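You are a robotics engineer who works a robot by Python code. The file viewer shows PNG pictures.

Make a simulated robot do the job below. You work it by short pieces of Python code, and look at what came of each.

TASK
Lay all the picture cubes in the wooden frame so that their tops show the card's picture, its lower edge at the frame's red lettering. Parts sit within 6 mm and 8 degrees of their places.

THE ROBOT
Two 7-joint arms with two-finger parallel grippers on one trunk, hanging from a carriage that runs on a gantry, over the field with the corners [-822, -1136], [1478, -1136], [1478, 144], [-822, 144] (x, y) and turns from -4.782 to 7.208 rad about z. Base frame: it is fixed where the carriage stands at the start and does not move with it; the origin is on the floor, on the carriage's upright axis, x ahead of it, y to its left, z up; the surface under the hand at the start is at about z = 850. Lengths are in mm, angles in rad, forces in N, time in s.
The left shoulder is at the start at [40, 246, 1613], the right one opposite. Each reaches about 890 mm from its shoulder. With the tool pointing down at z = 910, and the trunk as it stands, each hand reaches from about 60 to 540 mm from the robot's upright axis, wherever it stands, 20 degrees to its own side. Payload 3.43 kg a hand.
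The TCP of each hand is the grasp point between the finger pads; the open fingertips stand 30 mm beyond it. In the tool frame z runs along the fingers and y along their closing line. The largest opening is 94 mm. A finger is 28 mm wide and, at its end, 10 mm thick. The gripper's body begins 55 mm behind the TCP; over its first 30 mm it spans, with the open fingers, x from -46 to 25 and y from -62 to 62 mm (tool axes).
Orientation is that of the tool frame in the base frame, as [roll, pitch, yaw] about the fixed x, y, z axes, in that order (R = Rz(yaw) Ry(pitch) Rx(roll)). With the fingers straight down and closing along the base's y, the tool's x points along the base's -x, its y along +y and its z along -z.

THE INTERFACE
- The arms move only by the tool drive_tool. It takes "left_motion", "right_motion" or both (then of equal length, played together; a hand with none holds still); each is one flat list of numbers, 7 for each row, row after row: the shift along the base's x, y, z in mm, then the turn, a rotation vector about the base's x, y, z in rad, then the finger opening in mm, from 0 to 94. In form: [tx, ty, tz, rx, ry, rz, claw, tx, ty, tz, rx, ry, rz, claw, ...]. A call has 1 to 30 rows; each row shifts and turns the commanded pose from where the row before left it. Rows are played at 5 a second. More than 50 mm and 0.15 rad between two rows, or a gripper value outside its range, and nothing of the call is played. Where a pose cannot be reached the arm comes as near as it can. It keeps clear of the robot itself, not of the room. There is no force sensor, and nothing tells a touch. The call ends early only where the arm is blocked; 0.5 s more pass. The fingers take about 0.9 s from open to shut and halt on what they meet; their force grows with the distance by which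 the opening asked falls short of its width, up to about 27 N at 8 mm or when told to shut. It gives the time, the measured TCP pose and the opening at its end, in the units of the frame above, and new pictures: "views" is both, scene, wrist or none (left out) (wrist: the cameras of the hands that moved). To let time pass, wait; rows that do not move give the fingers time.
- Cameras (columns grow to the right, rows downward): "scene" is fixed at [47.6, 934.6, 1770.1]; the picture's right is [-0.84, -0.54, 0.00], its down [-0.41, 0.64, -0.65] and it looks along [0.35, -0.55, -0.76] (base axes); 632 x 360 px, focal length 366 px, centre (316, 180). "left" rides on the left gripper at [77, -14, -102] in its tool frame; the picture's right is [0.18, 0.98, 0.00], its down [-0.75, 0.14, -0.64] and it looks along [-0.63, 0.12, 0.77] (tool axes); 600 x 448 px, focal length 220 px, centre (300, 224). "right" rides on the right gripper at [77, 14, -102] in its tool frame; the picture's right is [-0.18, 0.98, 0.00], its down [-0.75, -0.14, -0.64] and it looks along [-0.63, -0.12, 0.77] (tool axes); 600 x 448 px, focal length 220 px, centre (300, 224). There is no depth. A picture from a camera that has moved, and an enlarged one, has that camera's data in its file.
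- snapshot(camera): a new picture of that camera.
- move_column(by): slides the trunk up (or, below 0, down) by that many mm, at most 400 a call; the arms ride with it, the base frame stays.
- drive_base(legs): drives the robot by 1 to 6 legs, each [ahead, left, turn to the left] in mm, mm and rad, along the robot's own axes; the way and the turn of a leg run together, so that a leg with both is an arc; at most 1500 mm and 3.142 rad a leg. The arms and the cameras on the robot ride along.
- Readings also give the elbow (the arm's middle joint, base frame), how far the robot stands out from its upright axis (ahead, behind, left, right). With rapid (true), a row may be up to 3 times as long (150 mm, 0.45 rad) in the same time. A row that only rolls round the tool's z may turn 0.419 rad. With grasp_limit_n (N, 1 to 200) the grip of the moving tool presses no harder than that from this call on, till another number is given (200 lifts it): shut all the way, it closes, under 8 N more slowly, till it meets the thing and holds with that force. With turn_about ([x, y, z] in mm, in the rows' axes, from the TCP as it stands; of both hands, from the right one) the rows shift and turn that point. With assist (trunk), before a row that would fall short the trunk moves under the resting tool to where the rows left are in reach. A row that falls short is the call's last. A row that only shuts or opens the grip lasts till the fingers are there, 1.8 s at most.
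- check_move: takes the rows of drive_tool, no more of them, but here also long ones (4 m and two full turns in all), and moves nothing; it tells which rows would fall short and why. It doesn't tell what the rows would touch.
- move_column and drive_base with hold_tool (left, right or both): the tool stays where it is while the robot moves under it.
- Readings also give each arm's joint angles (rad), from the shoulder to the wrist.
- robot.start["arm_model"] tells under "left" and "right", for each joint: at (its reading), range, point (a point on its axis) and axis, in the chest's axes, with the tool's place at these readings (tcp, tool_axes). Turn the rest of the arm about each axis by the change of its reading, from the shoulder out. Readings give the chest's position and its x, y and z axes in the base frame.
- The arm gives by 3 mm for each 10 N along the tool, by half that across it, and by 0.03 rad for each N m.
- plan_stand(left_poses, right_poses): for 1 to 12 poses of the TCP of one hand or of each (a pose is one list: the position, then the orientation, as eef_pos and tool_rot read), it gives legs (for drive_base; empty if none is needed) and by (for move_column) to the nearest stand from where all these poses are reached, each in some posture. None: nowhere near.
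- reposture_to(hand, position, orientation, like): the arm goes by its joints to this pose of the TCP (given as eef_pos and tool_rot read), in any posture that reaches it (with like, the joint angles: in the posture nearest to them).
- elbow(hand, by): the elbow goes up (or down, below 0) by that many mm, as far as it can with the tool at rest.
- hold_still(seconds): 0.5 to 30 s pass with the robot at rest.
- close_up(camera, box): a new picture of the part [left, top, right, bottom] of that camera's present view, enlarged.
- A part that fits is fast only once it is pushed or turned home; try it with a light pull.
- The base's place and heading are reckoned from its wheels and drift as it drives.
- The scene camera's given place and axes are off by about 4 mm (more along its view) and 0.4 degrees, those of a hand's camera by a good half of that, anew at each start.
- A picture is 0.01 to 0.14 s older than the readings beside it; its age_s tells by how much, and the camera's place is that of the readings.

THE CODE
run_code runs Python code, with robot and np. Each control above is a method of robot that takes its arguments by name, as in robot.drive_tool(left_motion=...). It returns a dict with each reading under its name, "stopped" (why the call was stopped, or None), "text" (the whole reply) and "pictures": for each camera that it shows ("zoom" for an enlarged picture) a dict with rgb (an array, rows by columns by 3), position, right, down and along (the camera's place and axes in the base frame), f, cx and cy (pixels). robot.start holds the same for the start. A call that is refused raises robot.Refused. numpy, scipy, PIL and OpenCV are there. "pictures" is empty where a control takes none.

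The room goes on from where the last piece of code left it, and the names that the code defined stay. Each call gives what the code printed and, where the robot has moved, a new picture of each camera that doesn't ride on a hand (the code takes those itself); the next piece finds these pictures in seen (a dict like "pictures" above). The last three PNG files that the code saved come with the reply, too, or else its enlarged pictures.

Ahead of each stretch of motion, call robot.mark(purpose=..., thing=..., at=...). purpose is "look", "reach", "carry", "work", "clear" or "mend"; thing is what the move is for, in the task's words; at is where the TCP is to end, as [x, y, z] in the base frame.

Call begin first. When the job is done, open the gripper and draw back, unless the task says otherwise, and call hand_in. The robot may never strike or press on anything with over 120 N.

Request:
begin()

```text
The code runs in /workdir/runs/start0.
time: 0.0
left_eef_pos: [452.5, 252.6, 1122.9]
left_tool_rot: [-3.141, -0.001, -3.14]
left_width: 94.1
left_joint angles: [0.061, 0.012, -0.009, 1.695, 0.068, -1.756, -0.058]
left_elbow: [93.1, 249.6, 1278.6]
right_eef_pos: [478.5, -107.6, 1179.7]
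right_tool_rot: [3.141, 0.0, 3.139]
right_width: 93.8
right_joint angles: [0.215, -0.073, -0.288, 1.655, -0.026, -1.88, 0.321]
right_elbow: [140.9, -213.1, 1291.7]
trunk travel left (down, up): [-766.0, 15.0]
robot x, y, heading: [-1.3, -1.7, 0.001]
stands out: [527.0, 94.0, 314.0, 308.0]
chest position: [0.2, 0.6, 1613.8]
chest axes: [[1.0, 0.0, 0.0], [0.0, 1.0, 0.0], [0.0, 0.0, 1.0]]
at 0 s; pictures: scene
```

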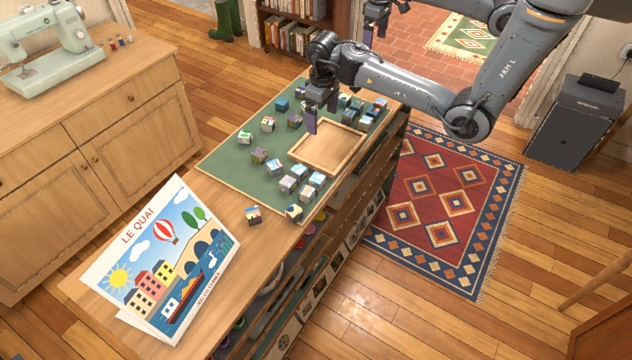

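```python
from PIL import Image
import json
def sv(p,name):
    Image.fromarray(p['rgb']).save(name)
print(robot.start.keys())
print(json.dumps(robot.start['arm_model'],default=str))
a=robot.close_up(camera='scene',box=[185,65,425,235]); sv(a['pictures']['zoom'],'z1.png'); print(a['text'])
l=robot.snapshot(camera='left'); sv(l['pictures']['left'],'l.png'); print(l['text'])
r=robot.snapshot(camera='right'); sv(r['pictures']['right'],'r.png')
print({k:v for k,v in l['pictures']['left'].items() if k!='rgb'})
print({k:v for k,v in a['pictures']['zoom'].items() if k!='rgb'}, a['pictures']['zoom']['rgb'].shape)
```

```text
dict_keys(['stopped', 'text', 'time', 'left_eef_pos', 'left_tool_rot', 'left_width', 'left_joint angles', 'left_elbow', 'right_eef_pos', 'right_tool_rot', 'right_width', 'right_joint angles', 'right_elbow', 'trunk travel left (down, up)', 'robot x, y, heading', 'stands out', 'chest position', 'chest axes', 'pictures', 'arm_model'])
{"left": {"at": [0.06109, 0.01187, -0.0089, 1.69454, 0.06737, -1.75598, -0.05812], "range": [[-1.15192, 2.96706], [-0.40143, 2.56563], [-2.56563, 2.56563], [0.03491, 2.51327], [-1.46608, 1.46608], [-2.00713, 2.00713], [-3.00197, 3.00197]], "point": [[40.0, 173.2, 0.0], [40.0, 246.2, 0.0], [46.2, 247.4, -101.4], [91.9, 249.9, -336.2], [375.8, 247.4, -315.0], [452.5, 251.8, -300.6], [452.5, 251.8, -355.6]], "axis": [[0.0, -1.0, 0.0], [0.9981, 0.0, 0.061], [-0.061, -0.0119, 0.9981], [-0.0082, -0.9999, -0.0124], [-0.1838, -0.0107, 0.9829], [0.0581, -0.9983, 0.0], [0.0, 0.0, 1.0]], "slides": [false, false, false, false, false, false, false], "tcp": [452.5, 251.8, -490.6], "tool_axes": [[-1.0, 0.0, 0.0], [0.0, 1.0, 0.0], [0.0, 0.0, -1.0]]}, "right": {"at": [0.21433, -0.07313, -0.28815, 1.65405, -0.02635, -1.88007, 0.32201], "range": [[-1.15192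, 2.96706], [-0.40143, 2.56563], [-2.56563, 2.56563], [0.03491, 2.51327], [-1.46608, 1.46608], [-2.00713, 2.00713], [-3.00197, 3.00197]], "point": [[40.0, -173.2, 0.0], [40.0, -246.2, 0.0], [61.6, -238.8, -99.0], [141.0, -212.6, -323.1], [408.0, -131.4, -266.8], [478.7, -107.8, -243.0], [478.7, -107.8, -298.0]], "axis": [[0.0, -1.0, 0.0], [-0.9771, 0.0, -0.2126], [0.212, 0.073, -0.9745], [0.2925, -0.9562, -0.008], [0.2889, 0.0964, -0.9525], [0.3164, -0.9486, 0.0], [0.0001, 0.0, -1.0]], "slides": [false, false, false, false, false, false, false], "tcp": [478.7, -107.8, -433.0], "tool_axes": [[-1.0, 0.0, -0.0001], [0.0, 1.0, 0.0], [0.0001, 0.0, -1.0]]}}
2.12 times; it has an f, cx and cy of its own
taken
{'position': array([ 376.6,  237.4, 1225.6]), 'right': array([-1.829e-01,  9.831e-01,  7.000e-04]), 'down': array([0.7538, 0.1397, 0.642 ]), 'along': array([ 0.6312,  0.118 , -0.7667]), 'f': 219.8, 'cx': 300.0, 'cy': 224.0, 'age_s': 0.043}
{'position': array([  47.6,  934.6, 1770.1]), 'right': array([-0.8438, -0.5366,  0.    ]), 'down': array([-0.4079,  0.6414, -0.6498]), 'along': array([ 0.3487, -0.5483, -0.7601]), 'f': 774.6, 'cx': 339.3, 'cy': 243.5, 'age_s': 0.075} (360, 632, 3)
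at 0 s; pictures: z1.png, l.png, r.png
```

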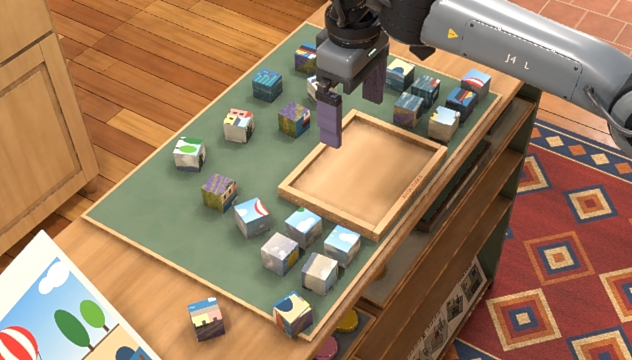

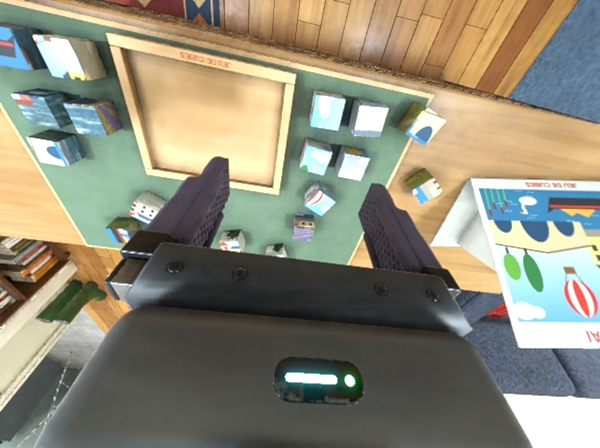

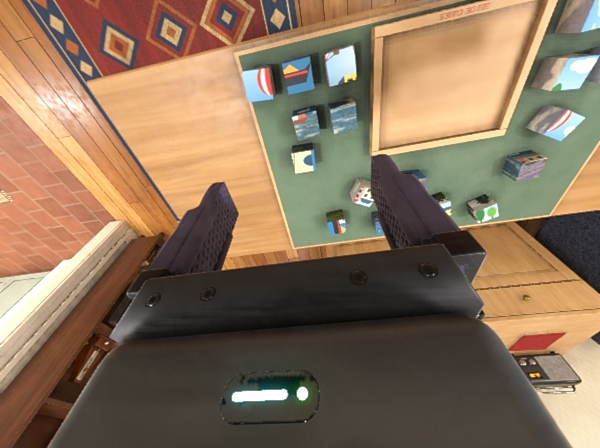

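```python
def cu(cam,box,name=None,scale=1):
    a=robot.close_up(camera=cam,box=box); p=a['pictures']['zoom']
    if name:
        im=Image.fromarray(p['rgb'])
        if scale!=1: im=im.resize((int(im.width*scale),int(im.height*scale)),Image.LANCZOS)
        im.save(name)
    return p
card=cu('scene',[75,165,250,355],'card.png',2)
print(card['rgb'].shape,card['f'])
p1=cu('scene',[225,140,335,230],'c1.png',2)
p2=cu('scene',[230,75,400,145],'c2.png',2)
print(p1['rgb'].shape,p1['f'],p2['rgb'].shape,p2['f'])
```

```text
(360, 632, 3) 693.1
(360, 632, 3) 1463.1 (360, 632, 3) 1359.8
at 0 s; pictures: card.png, c1.png, c2.png
```

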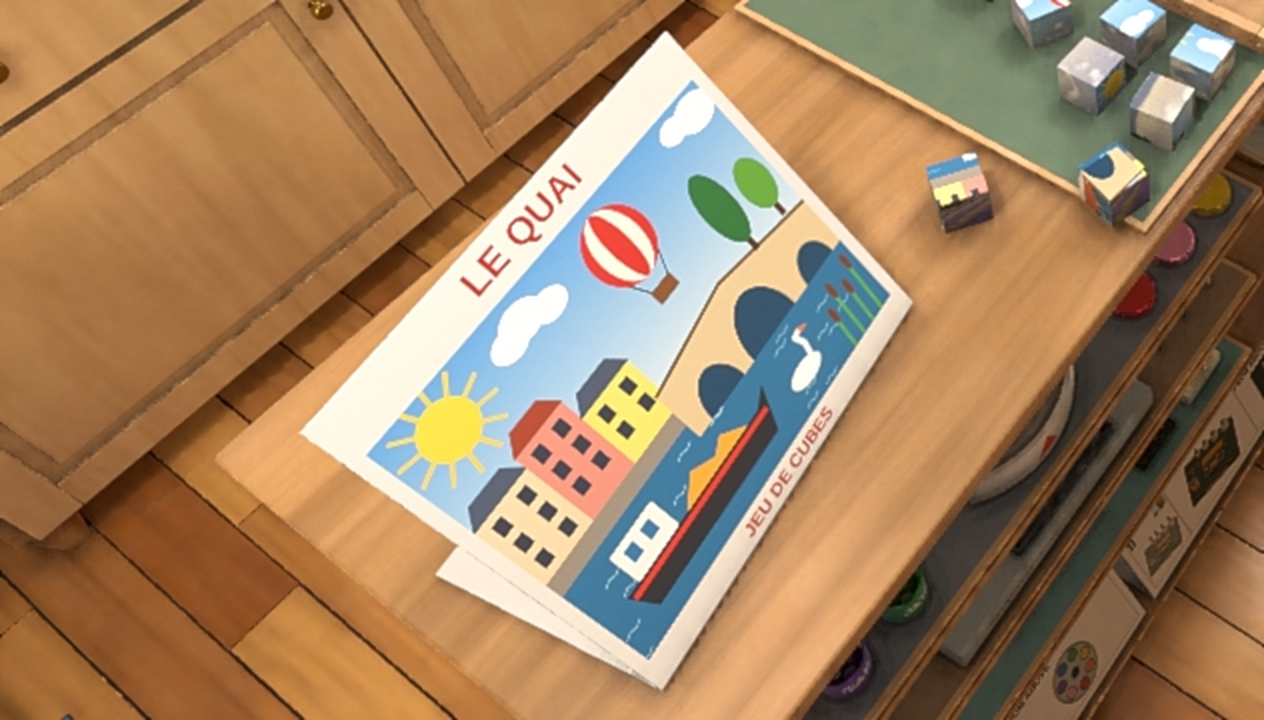

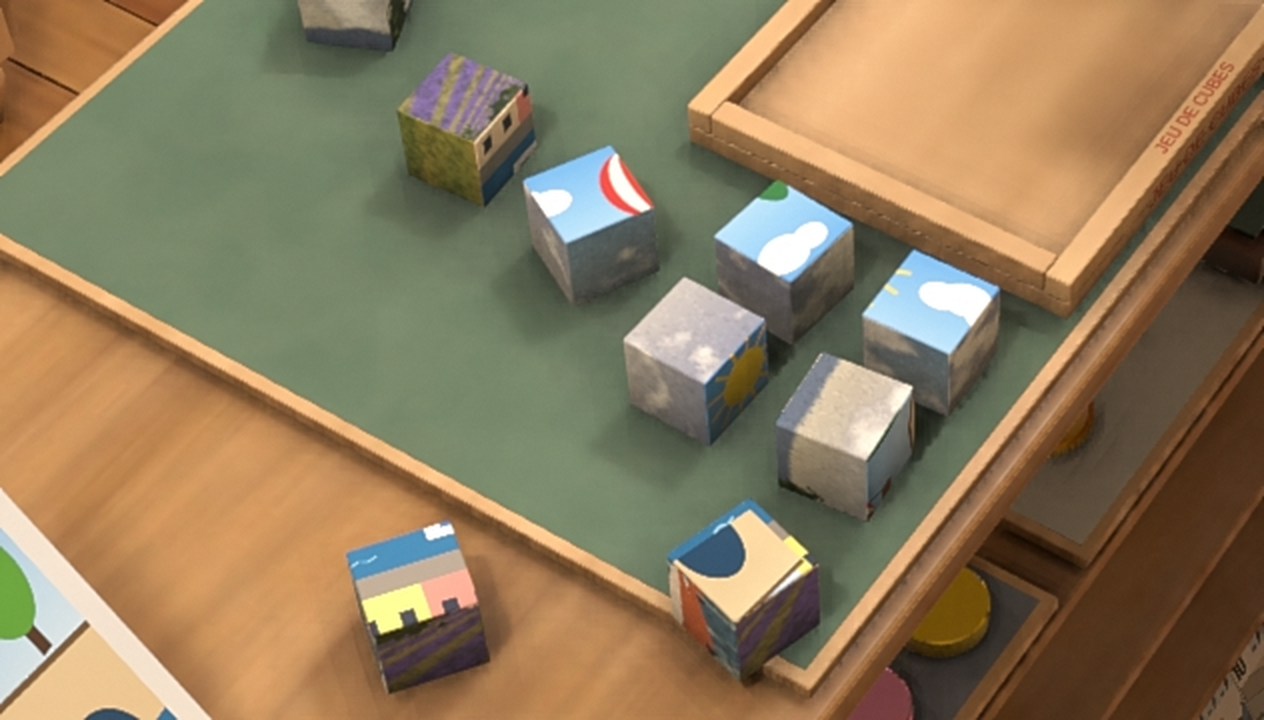

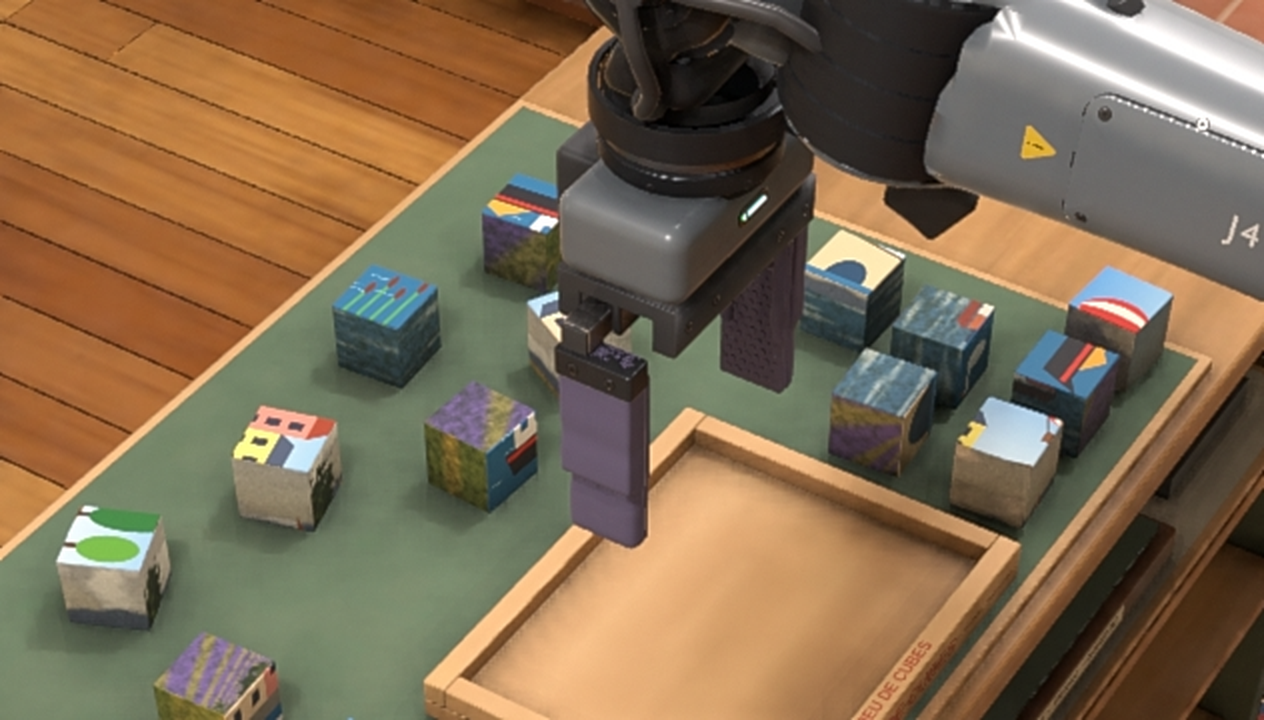

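```python
L1=cu('left',[0,10,200,160],'L1.png',2)
L2=cu('left',[270,70,470,220],'L2.png',2)
R1=cu('right',[230,20,430,170],'R1.png',2)
print(L1['rgb'].shape,L1['f'])
```

```text
(448, 600, 3) 656.6
at 0 s; pictures: L1.png, L2.png, R1.png
```

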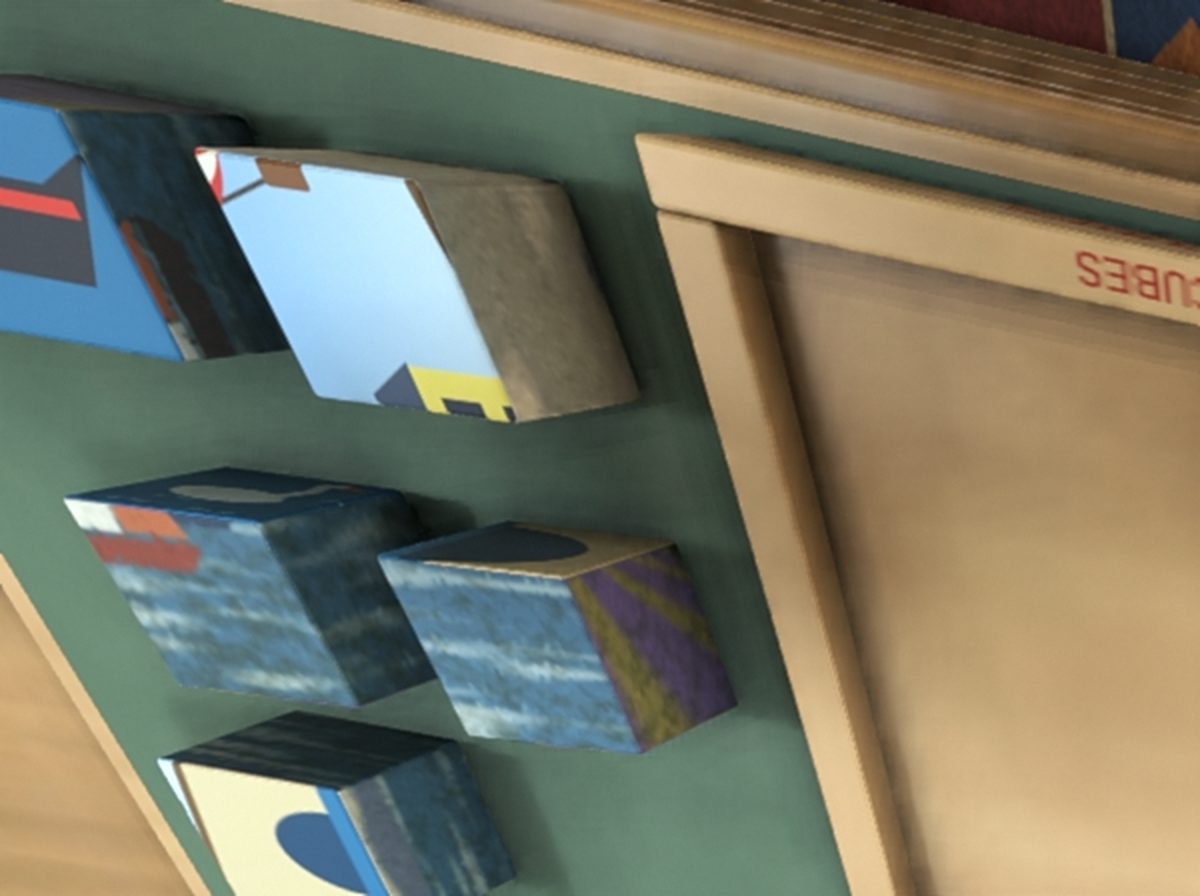

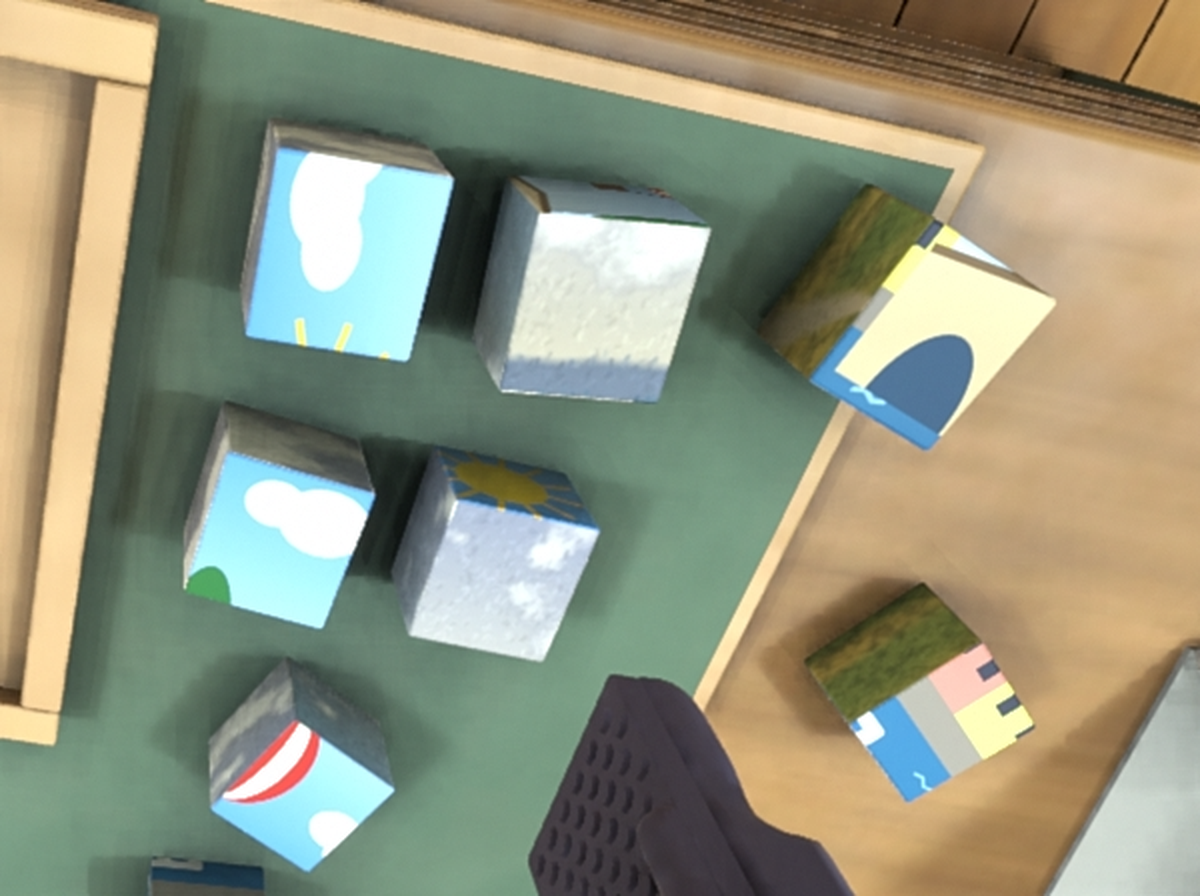

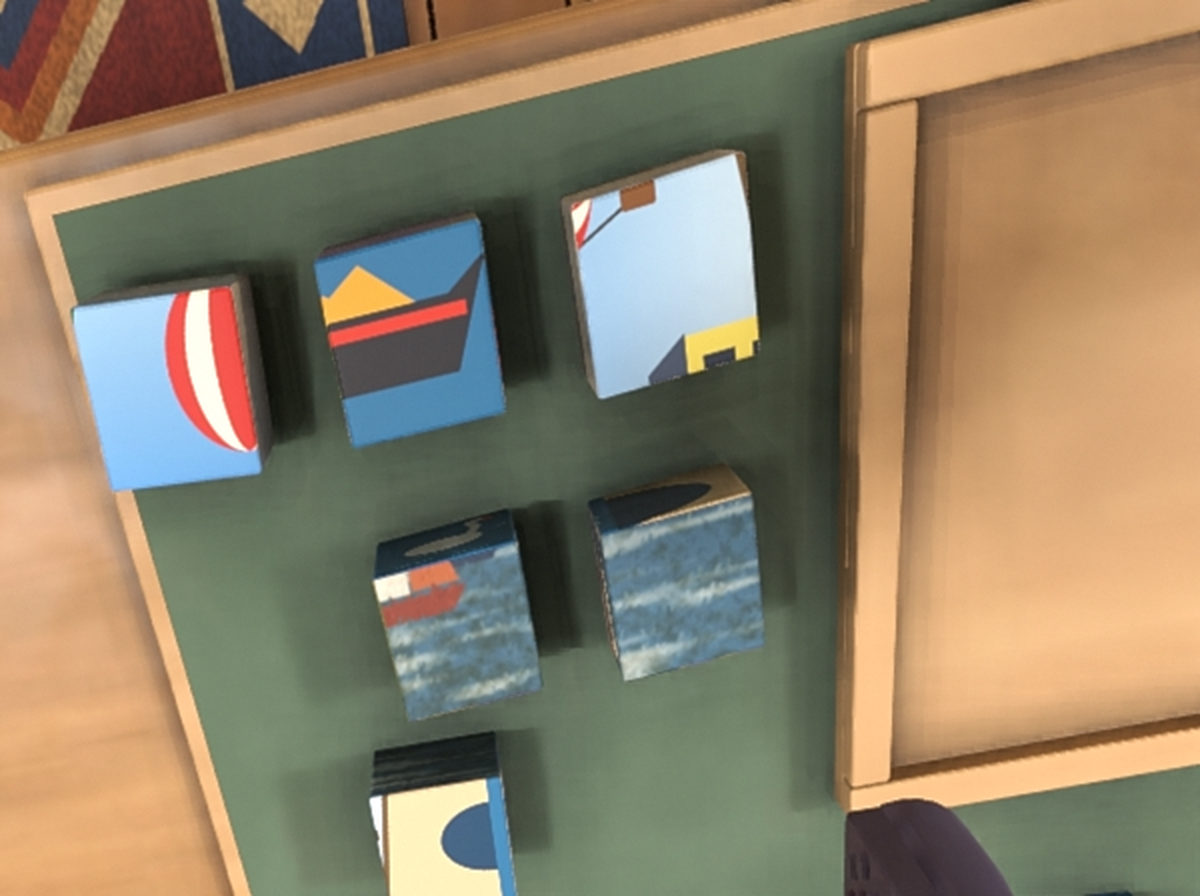

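```python
import cv2
from scipy.spatial.transform import Rotation as Rot
from scipy.optimize import least_squares
np.set_printoptions(precision=2,suppress=True,linewidth=160)
def ray(p,u,v):
    d=np.array(p['along'])+np.array(p['right'])*(u-p['cx'])/p['f']+np.array(p['down'])*(v-p['cy'])/p['f']
    return np.array(p['position'],float),d/np.linalg.norm(d)
def proj(p,X):
    X=np.asarray(X,float)-np.array(p['position'])
    z=X@np.array(p['along'])
    return np.stack([p['cx']+p['f']*(X@np.array(p['right']))/z,p['cy']+p['f']*(X@np.array(p['down']))/z],-1)
def onz(p,u,v,z):
    o,d=ray(p,u,v); return o+d*(z-o[2])/d[2]
def tri(obs,s=2):
    A=np.zeros((3,3));b=np.zeros(3);rs=[]
    for p,u,v in obs:
        o,d=ray(p,u/s,v/s);M=np.eye(3)-np.outer(d,d);A+=M;b+=M@o;rs.append((o,M))
    X=np.linalg.solve(A,b)
    return X,[round(float(np.linalg.norm(M@(X-o))),1) for o,M in rs]
for nm,o in {
'18a':[(L1,196,149),(R1,563,200),(p2,1063,421)],
'18b':[(L1,413,180),(R1,742,152),(p2,1025,466)],
'18c':[(L1,514,421),(R1,760,352),(p2,957,441)],
'18d':[(L1,316,396),(R1,600,399),(p2,987,397)],
'17a':[(L1,380,556),(R1,602,535),(p2,936,371)],
'17b':[(L1,567,580),(R1,751,493),(p2,901,418)],
'17c':[(L1,643,752),(R1,764,645),(p2,831,395)],
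'17d':[(L1,467,736),(R1,626,681),(p2,866,349)],
'fr':[(L1,637,135),(R1,857,44),(p2,1020,545)],
'4a':[(L2,277,148),(p1,999,289)],
'4b':[(L2,453,177),(p1,948,354)],
'4c':[(L2,408,361),(p1,864,316)],
'4d':[(L2,247,335),(p1,915,251)],
'8a':[(L2,982,644),(p1,473,598)],
'8b':[(L2,1034,729),(p1,371,634)],
'8c':[(L2,908,801),(p1,347,552)],
'8d':[(L2,849,721),(p1,450,521)],
'7a':[(L2,940,221),(p1,815,563)],
'7b':[(L2,1055,302),(p1,732,623)],
'7c':[(L2,929,449),(p1,668,556)],
'7d':[(L2,810,379),(p1,751,499)],
}.items(): print(nm,*tri(o))
```

```text
18a [427.35 -61.66 895.86] [0.6, 5.6, 5.1]
18b [425.92 -20.77 897.58] [1.3, 5.4, 6.5]
18c [464.23 -18.3  897.82] [1.0, 4.1, 4.4]
18d [467.45 -57.66 896.64] [1.2, 4.5, 5.1]
17a [498.35 -60.31 896.66] [0.6, 4.3, 4.8]
17b [496.08 -20.9  895.74] [1.3, 4.5, 5.1]
17c [534.98 -18.49 894.78] [1.6, 3.8, 4.7]
17d [537.33 -57.64 896.52] [1.5, 4.0, 4.4]
fr [412.11   9.46 876.35] [0.6, 5.1, 5.0]
4a [430.24 269.58 891.32] [2.6, 2.6]
4b [428.72 309.8  892.24] [2.9, 2.9]
4c [468.19 311.13 891.76] [2.0, 2.0]
4d [469.62 271.13 891.71] [2.1, 2.1]
8a [516.51 498.5  885.25] [3.2, 3.2]
8b [539.29 530.63 884.32] [2.4, 2.4]
8c [570.4  506.95 884.45] [2.3, 2.3]
8d [547.34 474.53 883.58] [2.5, 2.5]
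7a [416.53 421.82 893.25] [2.7, 2.7]
7b [427.71 459.31 891.52] [2.7, 2.7]
7c [464.82 448.1  892.3 ] [2.3, 2.3]
7d [454.17 409.84 892.19] [2.1, 2.1]
at 0 s; pictures: none, as the robot has not moved
```

```python
import time
def mosaic(cam,box,zoom):
    # stitched enlarged picture of box, as one pinhole picture
    base=robot.snapshot(camera=cam)['pictures'][cam]
    H,W=base['rgb'].shape[:2]
    tw,th=W/zoom,H/zoom
    ow,oh=int((box[2]-box[0])*zoom),int((box[3]-box[1])*zoom)
    out=np.zeros((oh,ow,3),np.float32);wt=np.zeros((oh,ow,1),np.float32)
    P=dict(base);P['f']=base['f']*zoom;P['cx']=(base['cx']-box[0])*zoom;P['cy']=(base['cy']-box[1])*zoom
    nx=max(1,int(np.ceil((box[2]-box[0]-tw)/(tw*0.9)))+1);ny=max(1,int(np.ceil((box[3]-box[1]-th)/(th*0.9)))+1)
    for x0 in np.linspace(box[0],max(box[0],box[2]-tw),nx):
        for y0 in np.linspace(box[1],max(box[1],box[3]-th),ny):
            b=[int(round(x0)),int(round(y0)),min(W,int(round(x0+tw))),min(H,int(round(y0+th)))]
            q=robot.close_up(camera=cam,box=b)['pictures']['zoom']
            s=P['f']/q['f']
            M=np.array([[s,0,P['cx']-s*q['cx']+0.5*s-0.5],[0,s,P['cy']-s*q['cy']+0.5*s-0.5]])
            h,w=q['rgb'].shape[:2]
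            ww=np.outer(np.minimum(np.arange(h)+1,h-np.arange(h)).clip(0,20),np.minimum(np.arange(w)+1,w-np.arange(w)).clip(0,20)).astype(np.float32)
            wi=cv2.warpAffine(ww,M,(ow,oh))[...,None]
            out+=cv2.warpAffine(q['rgb'].astype(np.float32),M,(ow,oh),flags=cv2.INTER_CUBIC,borderMode=cv2.BORDER_REPLICATE)*wi;wt+=wi
    P['rgb']=(out/np.maximum(wt,1e-6)).clip(0,255).astype(np.uint8)
    return P
t=time.time()
CM=mosaic('scene',[78,168,246,352],5)
print(time.time()-t, CM['rgb'].shape)
sv(CM,'cm.png')
```

```text
3.618614673614502 (920, 840, 3)
at 0 s; pictures: cm.png
```

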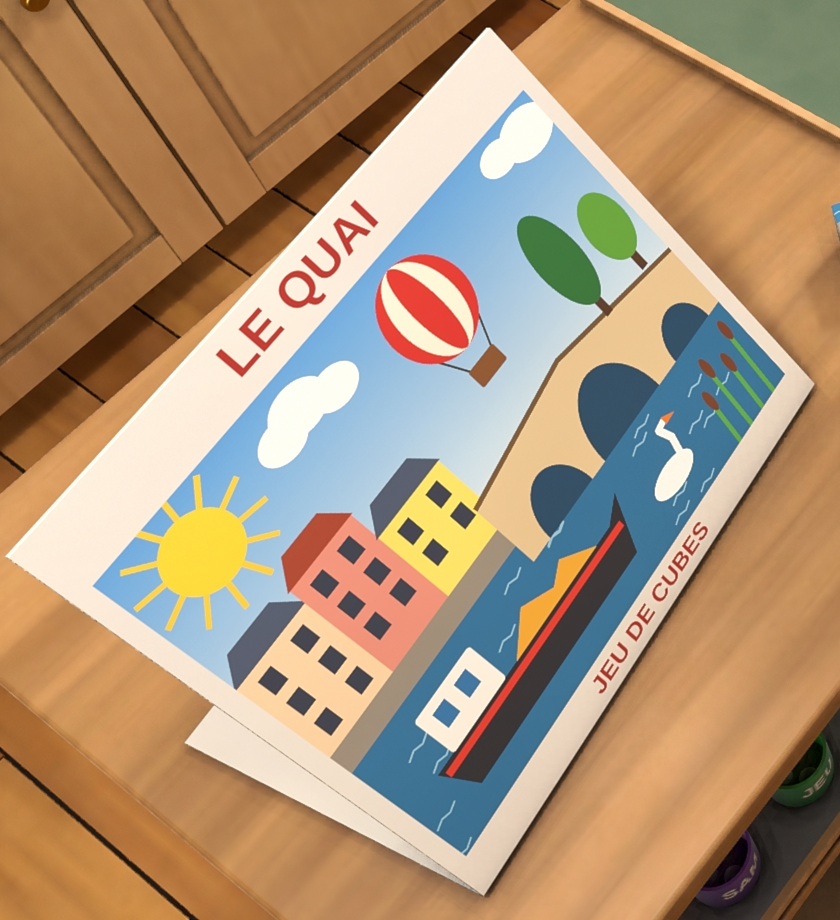

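```python
src=np.float32([[93,585],[523.5,90],[784,377],[467,855]])
T=200
Hc=cv2.getPerspectiveTransform(src,np.float32([[0,0],[5*T,0],[5*T,4*T],[0,4*T]]))
CARD=cv2.warpPerspective(CM['rgb'],Hc,(5*T,4*T),flags=cv2.INTER_CUBIC)
g=CARD.copy()
for i in range(1,5): cv2.line(g,(i*T,0),(i*T,4*T),(0,0,0),1)
for i in range(1,4): cv2.line(g,(0,i*T),(5*T,i*T),(0,0,0),1)
Image.fromarray(g).save('cardr.png')
SM=mosaic('scene',[190,70,410,232],6)
LM=mosaic('left',[0,0,470,280],4)
RM=mosaic('right',[220,0,600,260],4)
def ortho(p,z,x0,x1,y0,y1,s):
    # up = +x, right = -y
    xs=x1-(np.arange(int((x1-x0)*s))+0.5)/s; ys=y1-(np.arange(int((y1-y0)*s))+0.5)/s
    X,Y=np.meshgrid(xs,ys,indexing='ij')
    uv=proj(p,np.stack([X,Y,np.full_like(X,z)],-1)).astype(np.float32)-0.5
    return cv2.remap(p['rgb'],uv[...,0],uv[...,1],cv2.INTER_CUBIC)
Image.fromarray(ortho(SM,892,380,800,-230,560,2)).save('oS.png')
Image.fromarray(np.vstack([ortho(LM,892,380,800,-230,560,1.6),ortho(RM,892,380,800,-230,560,1.6)])).save('oLR.png')
```

```text
at 0 s; pictures: cardr.png, oS.png, oLR.png
```

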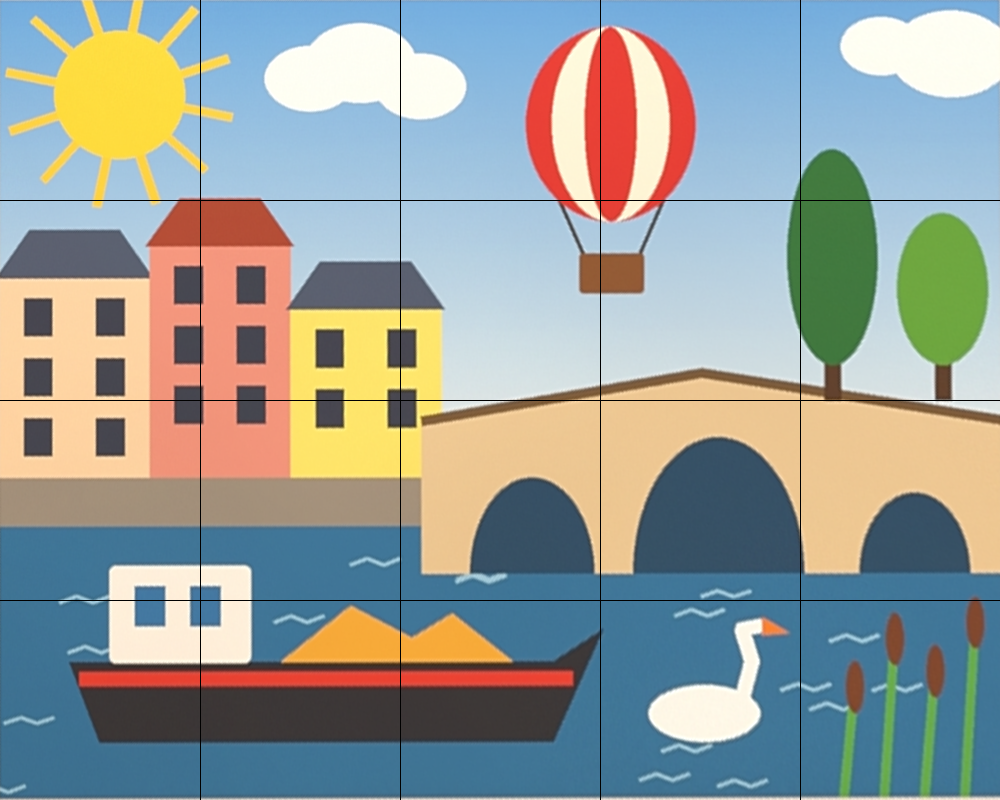

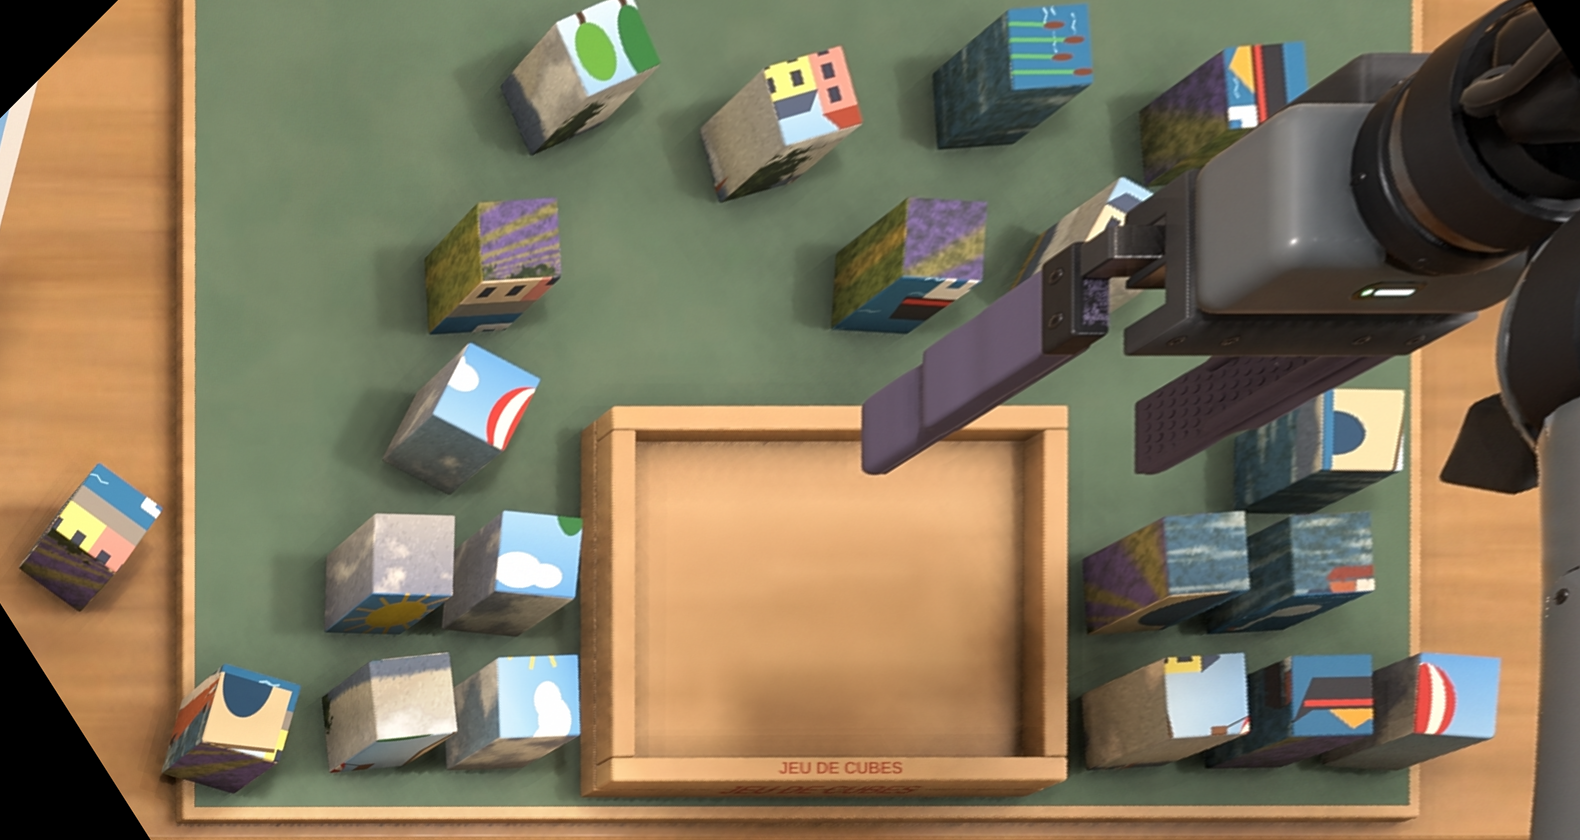

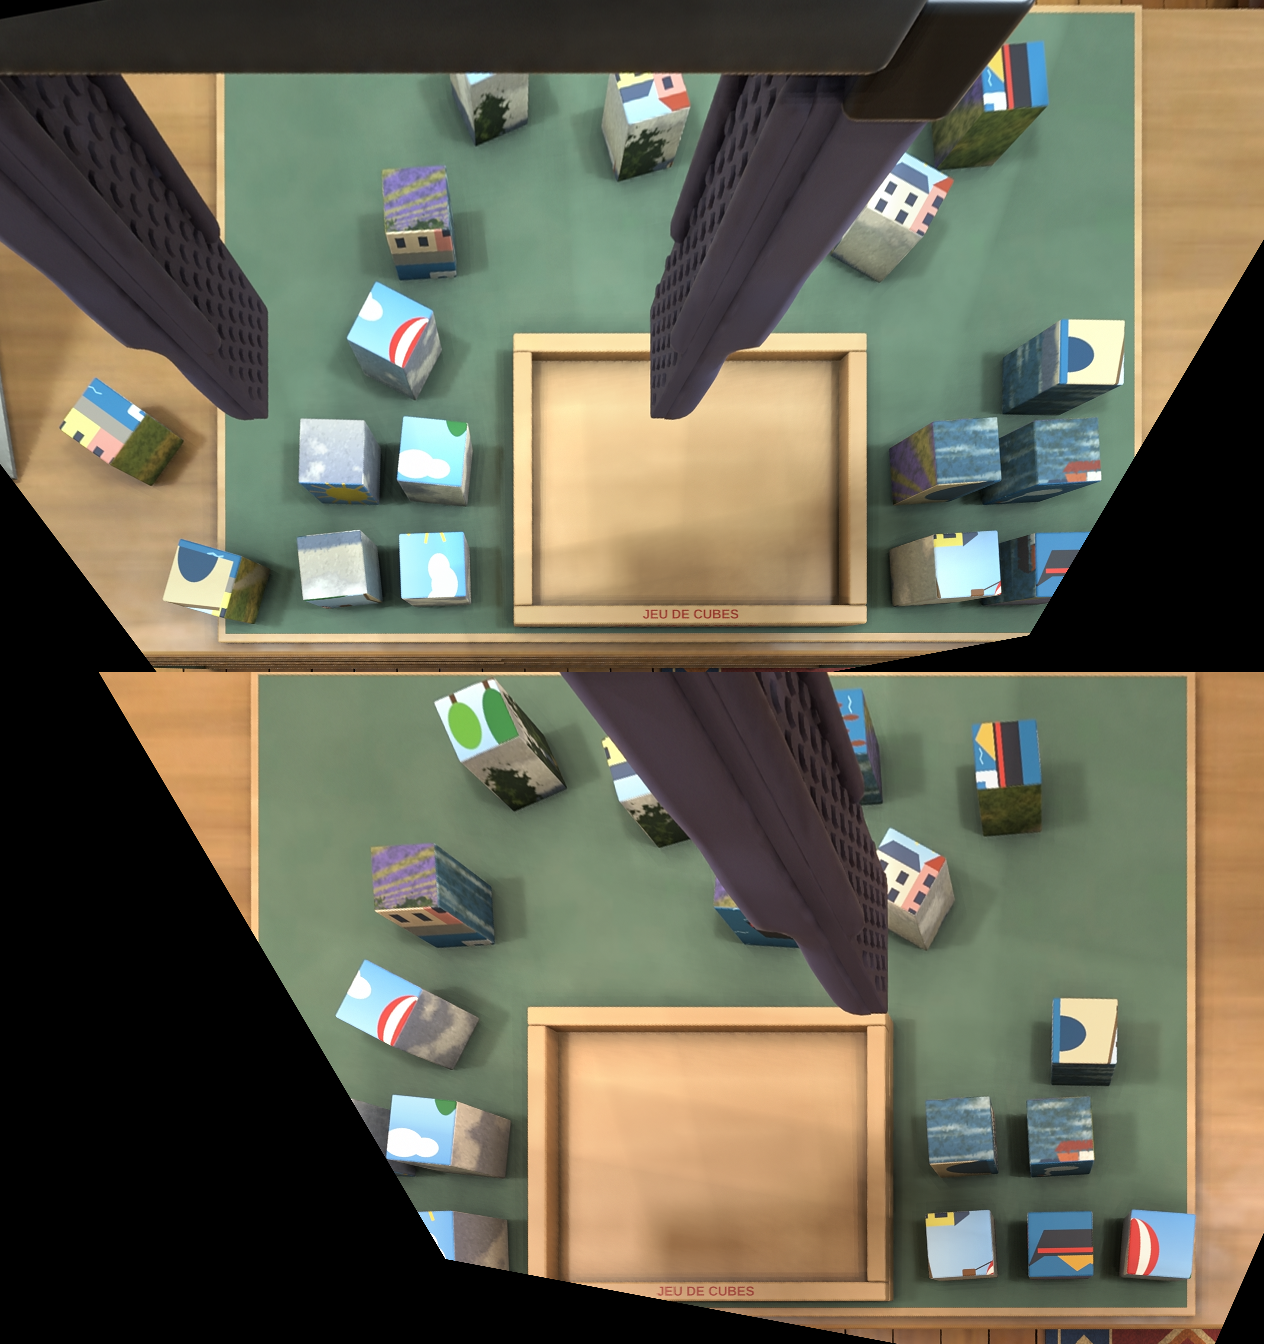

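```python
from scipy.ndimage import map_coordinates, gaussian_filter
def Rz(a): return Rot.from_rotvec([0,0,a]).as_matrix()
def Ry(a): return Rot.from_rotvec([0,a,0]).as_matrix()
def Rx(a): return Rot.from_rotvec([a,0,0]).as_matrix()
rad=np.radians;deg=np.degrees
def camR(p):
    M=np.stack([p['right'],p['down'],p['along']],1).astype(float)
    U,_,Vt=np.linalg.svd(M);return U@Vt
def corr(p,d):
    # d: shift (mm) and turn (deg) in the camera's own axes
    q=dict(p);R=camR(p);q['position']=np.array(p['position'])+R@d[:3]
    R=R@Rot.from_rotvec(rad(d[3:6])).as_matrix()
    q['right'],q['down'],q['along']=R.T
    return q
# unit box edges: (a,b,n1,n2)
BE=[]
for ax in range(3):
    o=[i for i in range(3) if i!=ax]
    for s1 in(-1,1):
        for s2 in(-1,1):
            a=np.zeros(3);a[o[0]]=s1;a[o[1]]=s2;b=a.copy();a[ax]=-1;b[ax]=1
            n1=np.zeros(3);n1[o[0]]=s1;n2=np.zeros(3);n2[o[1]]=s2
            BE.append((a,b,n1,n2))
def occluded(C,X,boxes,skip=None):
    occ=np.zeros(len(X),bool)
    for k,(c,R,h) in boxes.items():
        if k==skip: continue
        o=(C-c)@R;d=(X-C)@R
        d=np.where(np.abs(d)<1e-9,1e-9,d)
        t1=(-h-o)/d;t2=(h-o)/d
        tn=np.minimum(t1,t2).max(1);tf=np.maximum(t1,t2).min(1)
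        occ|=(tn<tf)&(tn<1-1.0/np.linalg.norm(X-C,axis=1))&(tf>0)
    return occ
def prep(p,sig=1.2):
    if 'sm' not in p: p['sm']=np.stack([gaussian_filter(np.sqrt(p['rgb'][...,c].astype(np.float32)+8)*16,sig) for c in range(3)],-1)
    return p
def find_edge(p,uv,n,w,slope=True):
    # uv: Nx2 samples on predicted line, n: normal; returns offsets of best line, score, ratio
    offs=np.arange(-w-1,w+1.01,0.5)
    P=uv[:,None,:]+offs[None,:,None]*n
    V=np.stack([map_coordinates(p['sm'][...,c],[P[...,1]-0.5,P[...,0]-0.5],order=1,mode='nearest') for c in range(3)],-1)
    G=np.linalg.norm(V[:,2:]-V[:,:-2],axis=-1);offs=offs[1:-1]
    G2=np.sqrt(G)
    N=len(uv);t=np.linspace(-1,1,N)
    best=None
    for s in (np.arange(-w*0.6,w*0.6+.01,0.5) if slope else [0]):
        idx=np.arange(len(offs))[None,:]+(s*t/0.5)[:,None]
        S=map_coordinates(G2,[np.repeat(np.arange(N)[:,None],len(offs),1),idx],order=1,mode='nearest').mean(0)
        S=S*(1-0.15*(offs/w)**2)
        i=S.argmax()
        if best is None or S[i]>best[0]: best=(S[i],offs[i],s)
    o=best[1]+best[2]*t
    res=np.full(N,np.nan);st=np.zeros(N)
    for i in range(N):
        j=int(round((o[i]-offs[0])/0.5));lo=max(1,j-3);hi=min(len(offs)-1,j+4)
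        if hi<=lo: continue
        k=lo+G[i,lo:hi].argmax()
        a,b,c=G[i,k-1:k+2]
        if b>=a and b>=c and b>1.5:
            res[i]=offs[k]+0.5*0.5*(a-c)/(a-2*b+c-1e-9);st[i]=b
    return res,st
def measure(p,edges,boxes,wmm,ns=24,minpts=6):
    # edges: list of (key,A,B,skip); returns list of (key,t,uv,n,mm per px)
    prep(p);C=np.array(p['position']);H,W=p['rgb'].shape[:2];out=[]
    for key,A,B,skip in edges:
        n_=max(ns,int(np.linalg.norm(B-A)/3))
        t=np.linspace(0.08,0.92,n_);X=A+t[:,None]*(B-A)
        z=(X-C)@np.array(p['along'])
        if z.min()<10: continue
        uv=proj(p,X);mpp=z.mean()/p['f'];w=max(2.0,wmm/mpp)
        ok=(uv[:,0]>w+2)&(uv[:,0]<W-w-2)&(uv[:,1]>w+2)&(uv[:,1]<H-w-2)&~occluded(C,X,boxes,skip)
        if 'mask' in p:
            ok&=~p['mask'][uv[:,1].clip(0,H-1).astype(int),uv[:,0].clip(0,W-1).astype(int)]
        if ok.sum()<minpts: continue
        d=uv[-1]-uv[0]
        if np.linalg.norm(d)<10: continue
        d/=np.linalg.norm(d);n=np.array([-d[1],d[0]])
        r,st=find_edge(p,uv[ok],n,w)
        g=np.isfinite(r)
        if g.sum()<minpts or g.mean()<0.5: continue
        tt=t[ok][g];rr=r[g]
        cf=np.polyfit(tt,rr,1);e=rr-np.polyval(cf,tt);k=np.abs(e)<max(0.6,2*np.std(e))
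        if k.sum()<minpts: continue
        cf=np.polyfit(tt[k],rr[k],1);sd=np.std(rr[k]-np.polyval(cf,tt[k]))
        if sd>0.8: continue
        tk=tt[k];m=tk.mean();s=tk.std()
        ts=np.array([m-s,m+s]) if np.linalg.norm(B-A)<60 else np.linspace(tk.min(),tk.max(),5)
        out.append((key,ts,proj(p,A+ts[:,None]*(B-A))+np.polyval(cf,ts)[:,None]*n,n,mpp,float(np.median(st[g]))))
    return out
def box_edges(k,box,C,mincos=0.12,bottom=False):
    c,R,h=box;E=[]
    for i,(a,b,n1,n2) in enumerate(BE):
        m=c+R@(h*(a+b)/2);v=C-m;v/=np.linalg.norm(v)
        c1,c2=v@(R@n1),v@(R@n2)
        if max(c1,c2)<mincos or (0<min(c1,c2)<mincos): continue
        if not bottom and min((R@n1)[2],(R@n2)[2])<-0.9: continue
        E.append(((k,i),c+R@(h*a),c+R@(h*b),k))
    return E
def draw(p,edges,meas=None,col=(255,0,255)):
    im=p['rgb'].copy()
    for key,A,B,_ in edges:
        if min((A-p['position'])@p['along'],(B-p['position'])@p['along'])<10: continue
        a,b=proj(p,np.array([A,B]))-0.5
        cv2.line(im,tuple((a*16).astype(int)),tuple((b*16).astype(int)),col,1,cv2.LINE_AA,4)
    if meas:
        for m in meas:
            for u in m[2]: cv2.circle(im,tuple(((u-0.5)*16).astype(int)),32,(0,255,0),-1,cv2.LINE_AA,4)
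    return im
def setmask(p,base,polys):
    s=p['f']/base['f'];m=np.zeros(p['rgb'].shape[:2],np.uint8)
    for P in polys:
        P=(np.array(P,float)-[base['cx'],base['cy']])*s+[p['cx'],p['cy']]
        cv2.fillPoly(m,[P.astype(np.int32)],1)
    p['mask']=m>0
lb=l['pictures']['left'];rb=r['pictures']['right'];sb=robot.start['pictures']['scene']
setmask(LM,lb,[[(211,154),(231,155),(232,195),(213,247),(350,263),(470,285),(470,448),(0,448),(100,285),(130,228),(147,226),(183,177),(198,172)],[(370,180),(388,182),(398,205),(410,210),(445,268),(470,285),(370,268),(356,213)]])
setmask(RM,rb,[[(370,153),(392,153),(404,168),(420,172),(455,228),(470,228),(490,255),(490,300),(220,300),(220,268),(385,245),(370,195)],[(208,180),(228,180),(240,210),(228,270),(150,270)]])
setmask(SM,sb,[[(305,65),(400,65),(400,95),(372,93),(345,85),(340,85),(338,115),(326,112),(326,104),(319,108),(319,135),(304,132),(304,100)]])
print(onz(SM,*proj(SM,[517.5,352.5,892]),892))
CU={1:[675.6,300,3],2:[596,314.4,-28],3:[518.7,290.6,-3],4:[447,290,1.5],5:[517.5,352.5,-1],6:[446,352,3],7:[438,433,-15],8:[540,500,-36],9:[769,260,25],10:[750,151,14],11:[675,85,-1],12:[772,33,2],13:[749,-69,2],14:[674,-3,-28],15:[575.6,-118,-1],16:[514,-102.5,1],17:[513,-39,2],18:[442.5,-39,2],19:[442,-102.5,0],20:[442.5,-165,-4]}
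# first, camera corrections from hand-picked corners
pts={'18a':[(L1,196,149),(R1,563,200),(p2,1063,421)],'18b':[(L1,413,180),(R1,742,152),(p2,1025,466)],'18c':[(L1,514,421),(R1,760,352),(p2,957,441)],'18d':[(L1,316,396),(R1,600,399),(p2,987,397)],'17a':[(L1,380,556),(R1,602,535),(p2,936,371)],'17b':[(L1,567,580),(R1,751,493),(p2,901,418)],'17c':[(L1,643,752),(R1,764,645),(p2,831,395)],'17d':[(L1,467,736),(R1,626,681),(p2,866,349)],'fr':[(L1,637,135),(R1,857,44),(p2,1020,545)]}
for k,o in pts.items(): print(k,*tri(o[:2]))
```

```text
[517.51 352.51 892.  ]
18a [425.04 -62.86 894.74] [3.0, 3.0]
18b [422.96 -22.18 897.39] [2.2, 2.2]
18c [462.07 -19.1  898.3 ] [2.0, 2.0]
18d [464.98 -58.57 897.25] [2.1, 2.1]
17a [496.1  -61.01 896.27] [1.9, 1.9]
17b [493.44 -21.67 896.54] [2.1, 2.1]
17c [532.18 -19.04 896.16] [1.6, 1.6]
17d [534.68 -58.05 897.82] [1.9, 1.9]
fr [409.79   8.37 876.08] [2.6, 2.6]
at 0 s; pictures: none, as the robot has not moved
```

```python
pts.update({'4a':[(L2,277,148),(p1,999,289)],'4b':[(L2,453,177),(p1,948,354)],'4c':[(L2,408,361),(p1,864,316)],'4d':[(L2,247,335),(p1,915,251)],
'8a':[(L2,982,644),(p1,473,598)],'8b':[(L2,1034,729),(p1,371,634)],'8c':[(L2,908,801),(p1,347,552)],'8d':[(L2,849,721),(p1,450,521)],
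'7a':[(L2,940,221),(p1,815,563)],'7b':[(L2,1055,302),(p1,732,623)],'7c':[(L2,929,449),(p1,668,556)],'7d':[(L2,810,379),(p1,751,499)]})
ci=lambda p: 0 if (p is p1 or p is p2) else (2 if p is R1 else 1)
PRI=np.array([[4,4,8,.4,.4,.4],[2.3,2.3,4.5,.23,.23,.23],[2.3,2.3,4.5,.23,.23,.23]])
def f0(x):
    D=x[:18].reshape(3,6);r=list((D/PRI).ravel())
    for k,o in pts.items():
        X,e=tri([(corr(p,D[ci(p)]),u,v) for p,u,v in o])
        for p,u,v in o:
            oo,d=ray(corr(p,D[ci(p)]),u/2,v/2);w=(X-oo);r+=list((w-d*(w@d))/0.5)
        if k[0]!='8' and k!='fr': r.append((X[2]-x[18])/0.7)
    return np.array(r)
s=least_squares(f0,np.r_[np.zeros(18),895]);D0=s.x[:18].reshape(3,6);print(D0,s.x[18],s.cost)
for k,o in pts.items(): print(k,*tri([(corr(p,D0[ci(p)]),u,v) for p,u,v in o]))
zt=s.x[18]
cams=[SM,LM,RM]
ims=[ortho(corr(cams[i],D0[i]),zt,380,810,-230,560,1.6) for i in range(3)]
Image.fromarray(ims[0]).save('a.png')
Image.fromarray(np.mean(ims,0).astype(np.uint8)).save('b.png')
```

```text
[[ 3.   -1.7   0.36 -0.1   0.18  0.01]
 [ 0.85  0.38 -2.45  0.06  0.04  0.09]
 [ 0.26 -0.05  5.23 -0.02 -0.04  0.09]] 896.0303838347903 30.782725082119224
18a [425.86 -63.66 895.02] [0.7, 0.5, 0.5]
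18b [424.56 -22.98 896.49] [1.1, 0.4, 1.5]
18c [462.78 -20.43 897.16] [0.0, 0.5, 0.5]
18d [465.83 -59.53 896.29] [0.4, 0.2, 0.3]
17a [496.53 -62.   896.73] [0.6, 0.2, 0.5]
17b [494.47 -22.93 895.43] [0.1, 0.2, 0.1]
17c [533.13 -20.39 894.87] [0.1, 0.2, 0.2]
17d [535.21 -59.16 897.02] [0.6, 0.1, 0.5]
fr [410.8    7.24 874.94] [0.4, 0.1, 0.3]
4a [425.6  269.57 894.82] [0.1, 0.1]
4b [424.13 309.59 895.87] [0.3, 0.3]
4c [463.18 310.92 895.96] [0.6, 0.6]
4d [464.53 271.21 895.92] [0.5, 0.5]
8a [511.48 496.95 889.51] [0.8, 0.8]
8b [534.13 528.82 888.6 ] [0.1, 0.1]
8c [564.86 505.19 888.9 ] [0.0, 0.0]
8d [541.92 473.04 888.04] [0.1, 0.1]
7a [412.17 421.05 897.  ] [0.1, 0.1]
7b [423.33 458.3  895.37] [0.2, 0.2]
7c [460.13 447.01 896.36] [0.2, 0.2]
7d [449.49 409.02 896.21] [0.4, 0.4]
at 0 s; pictures: a.png, b.png
```

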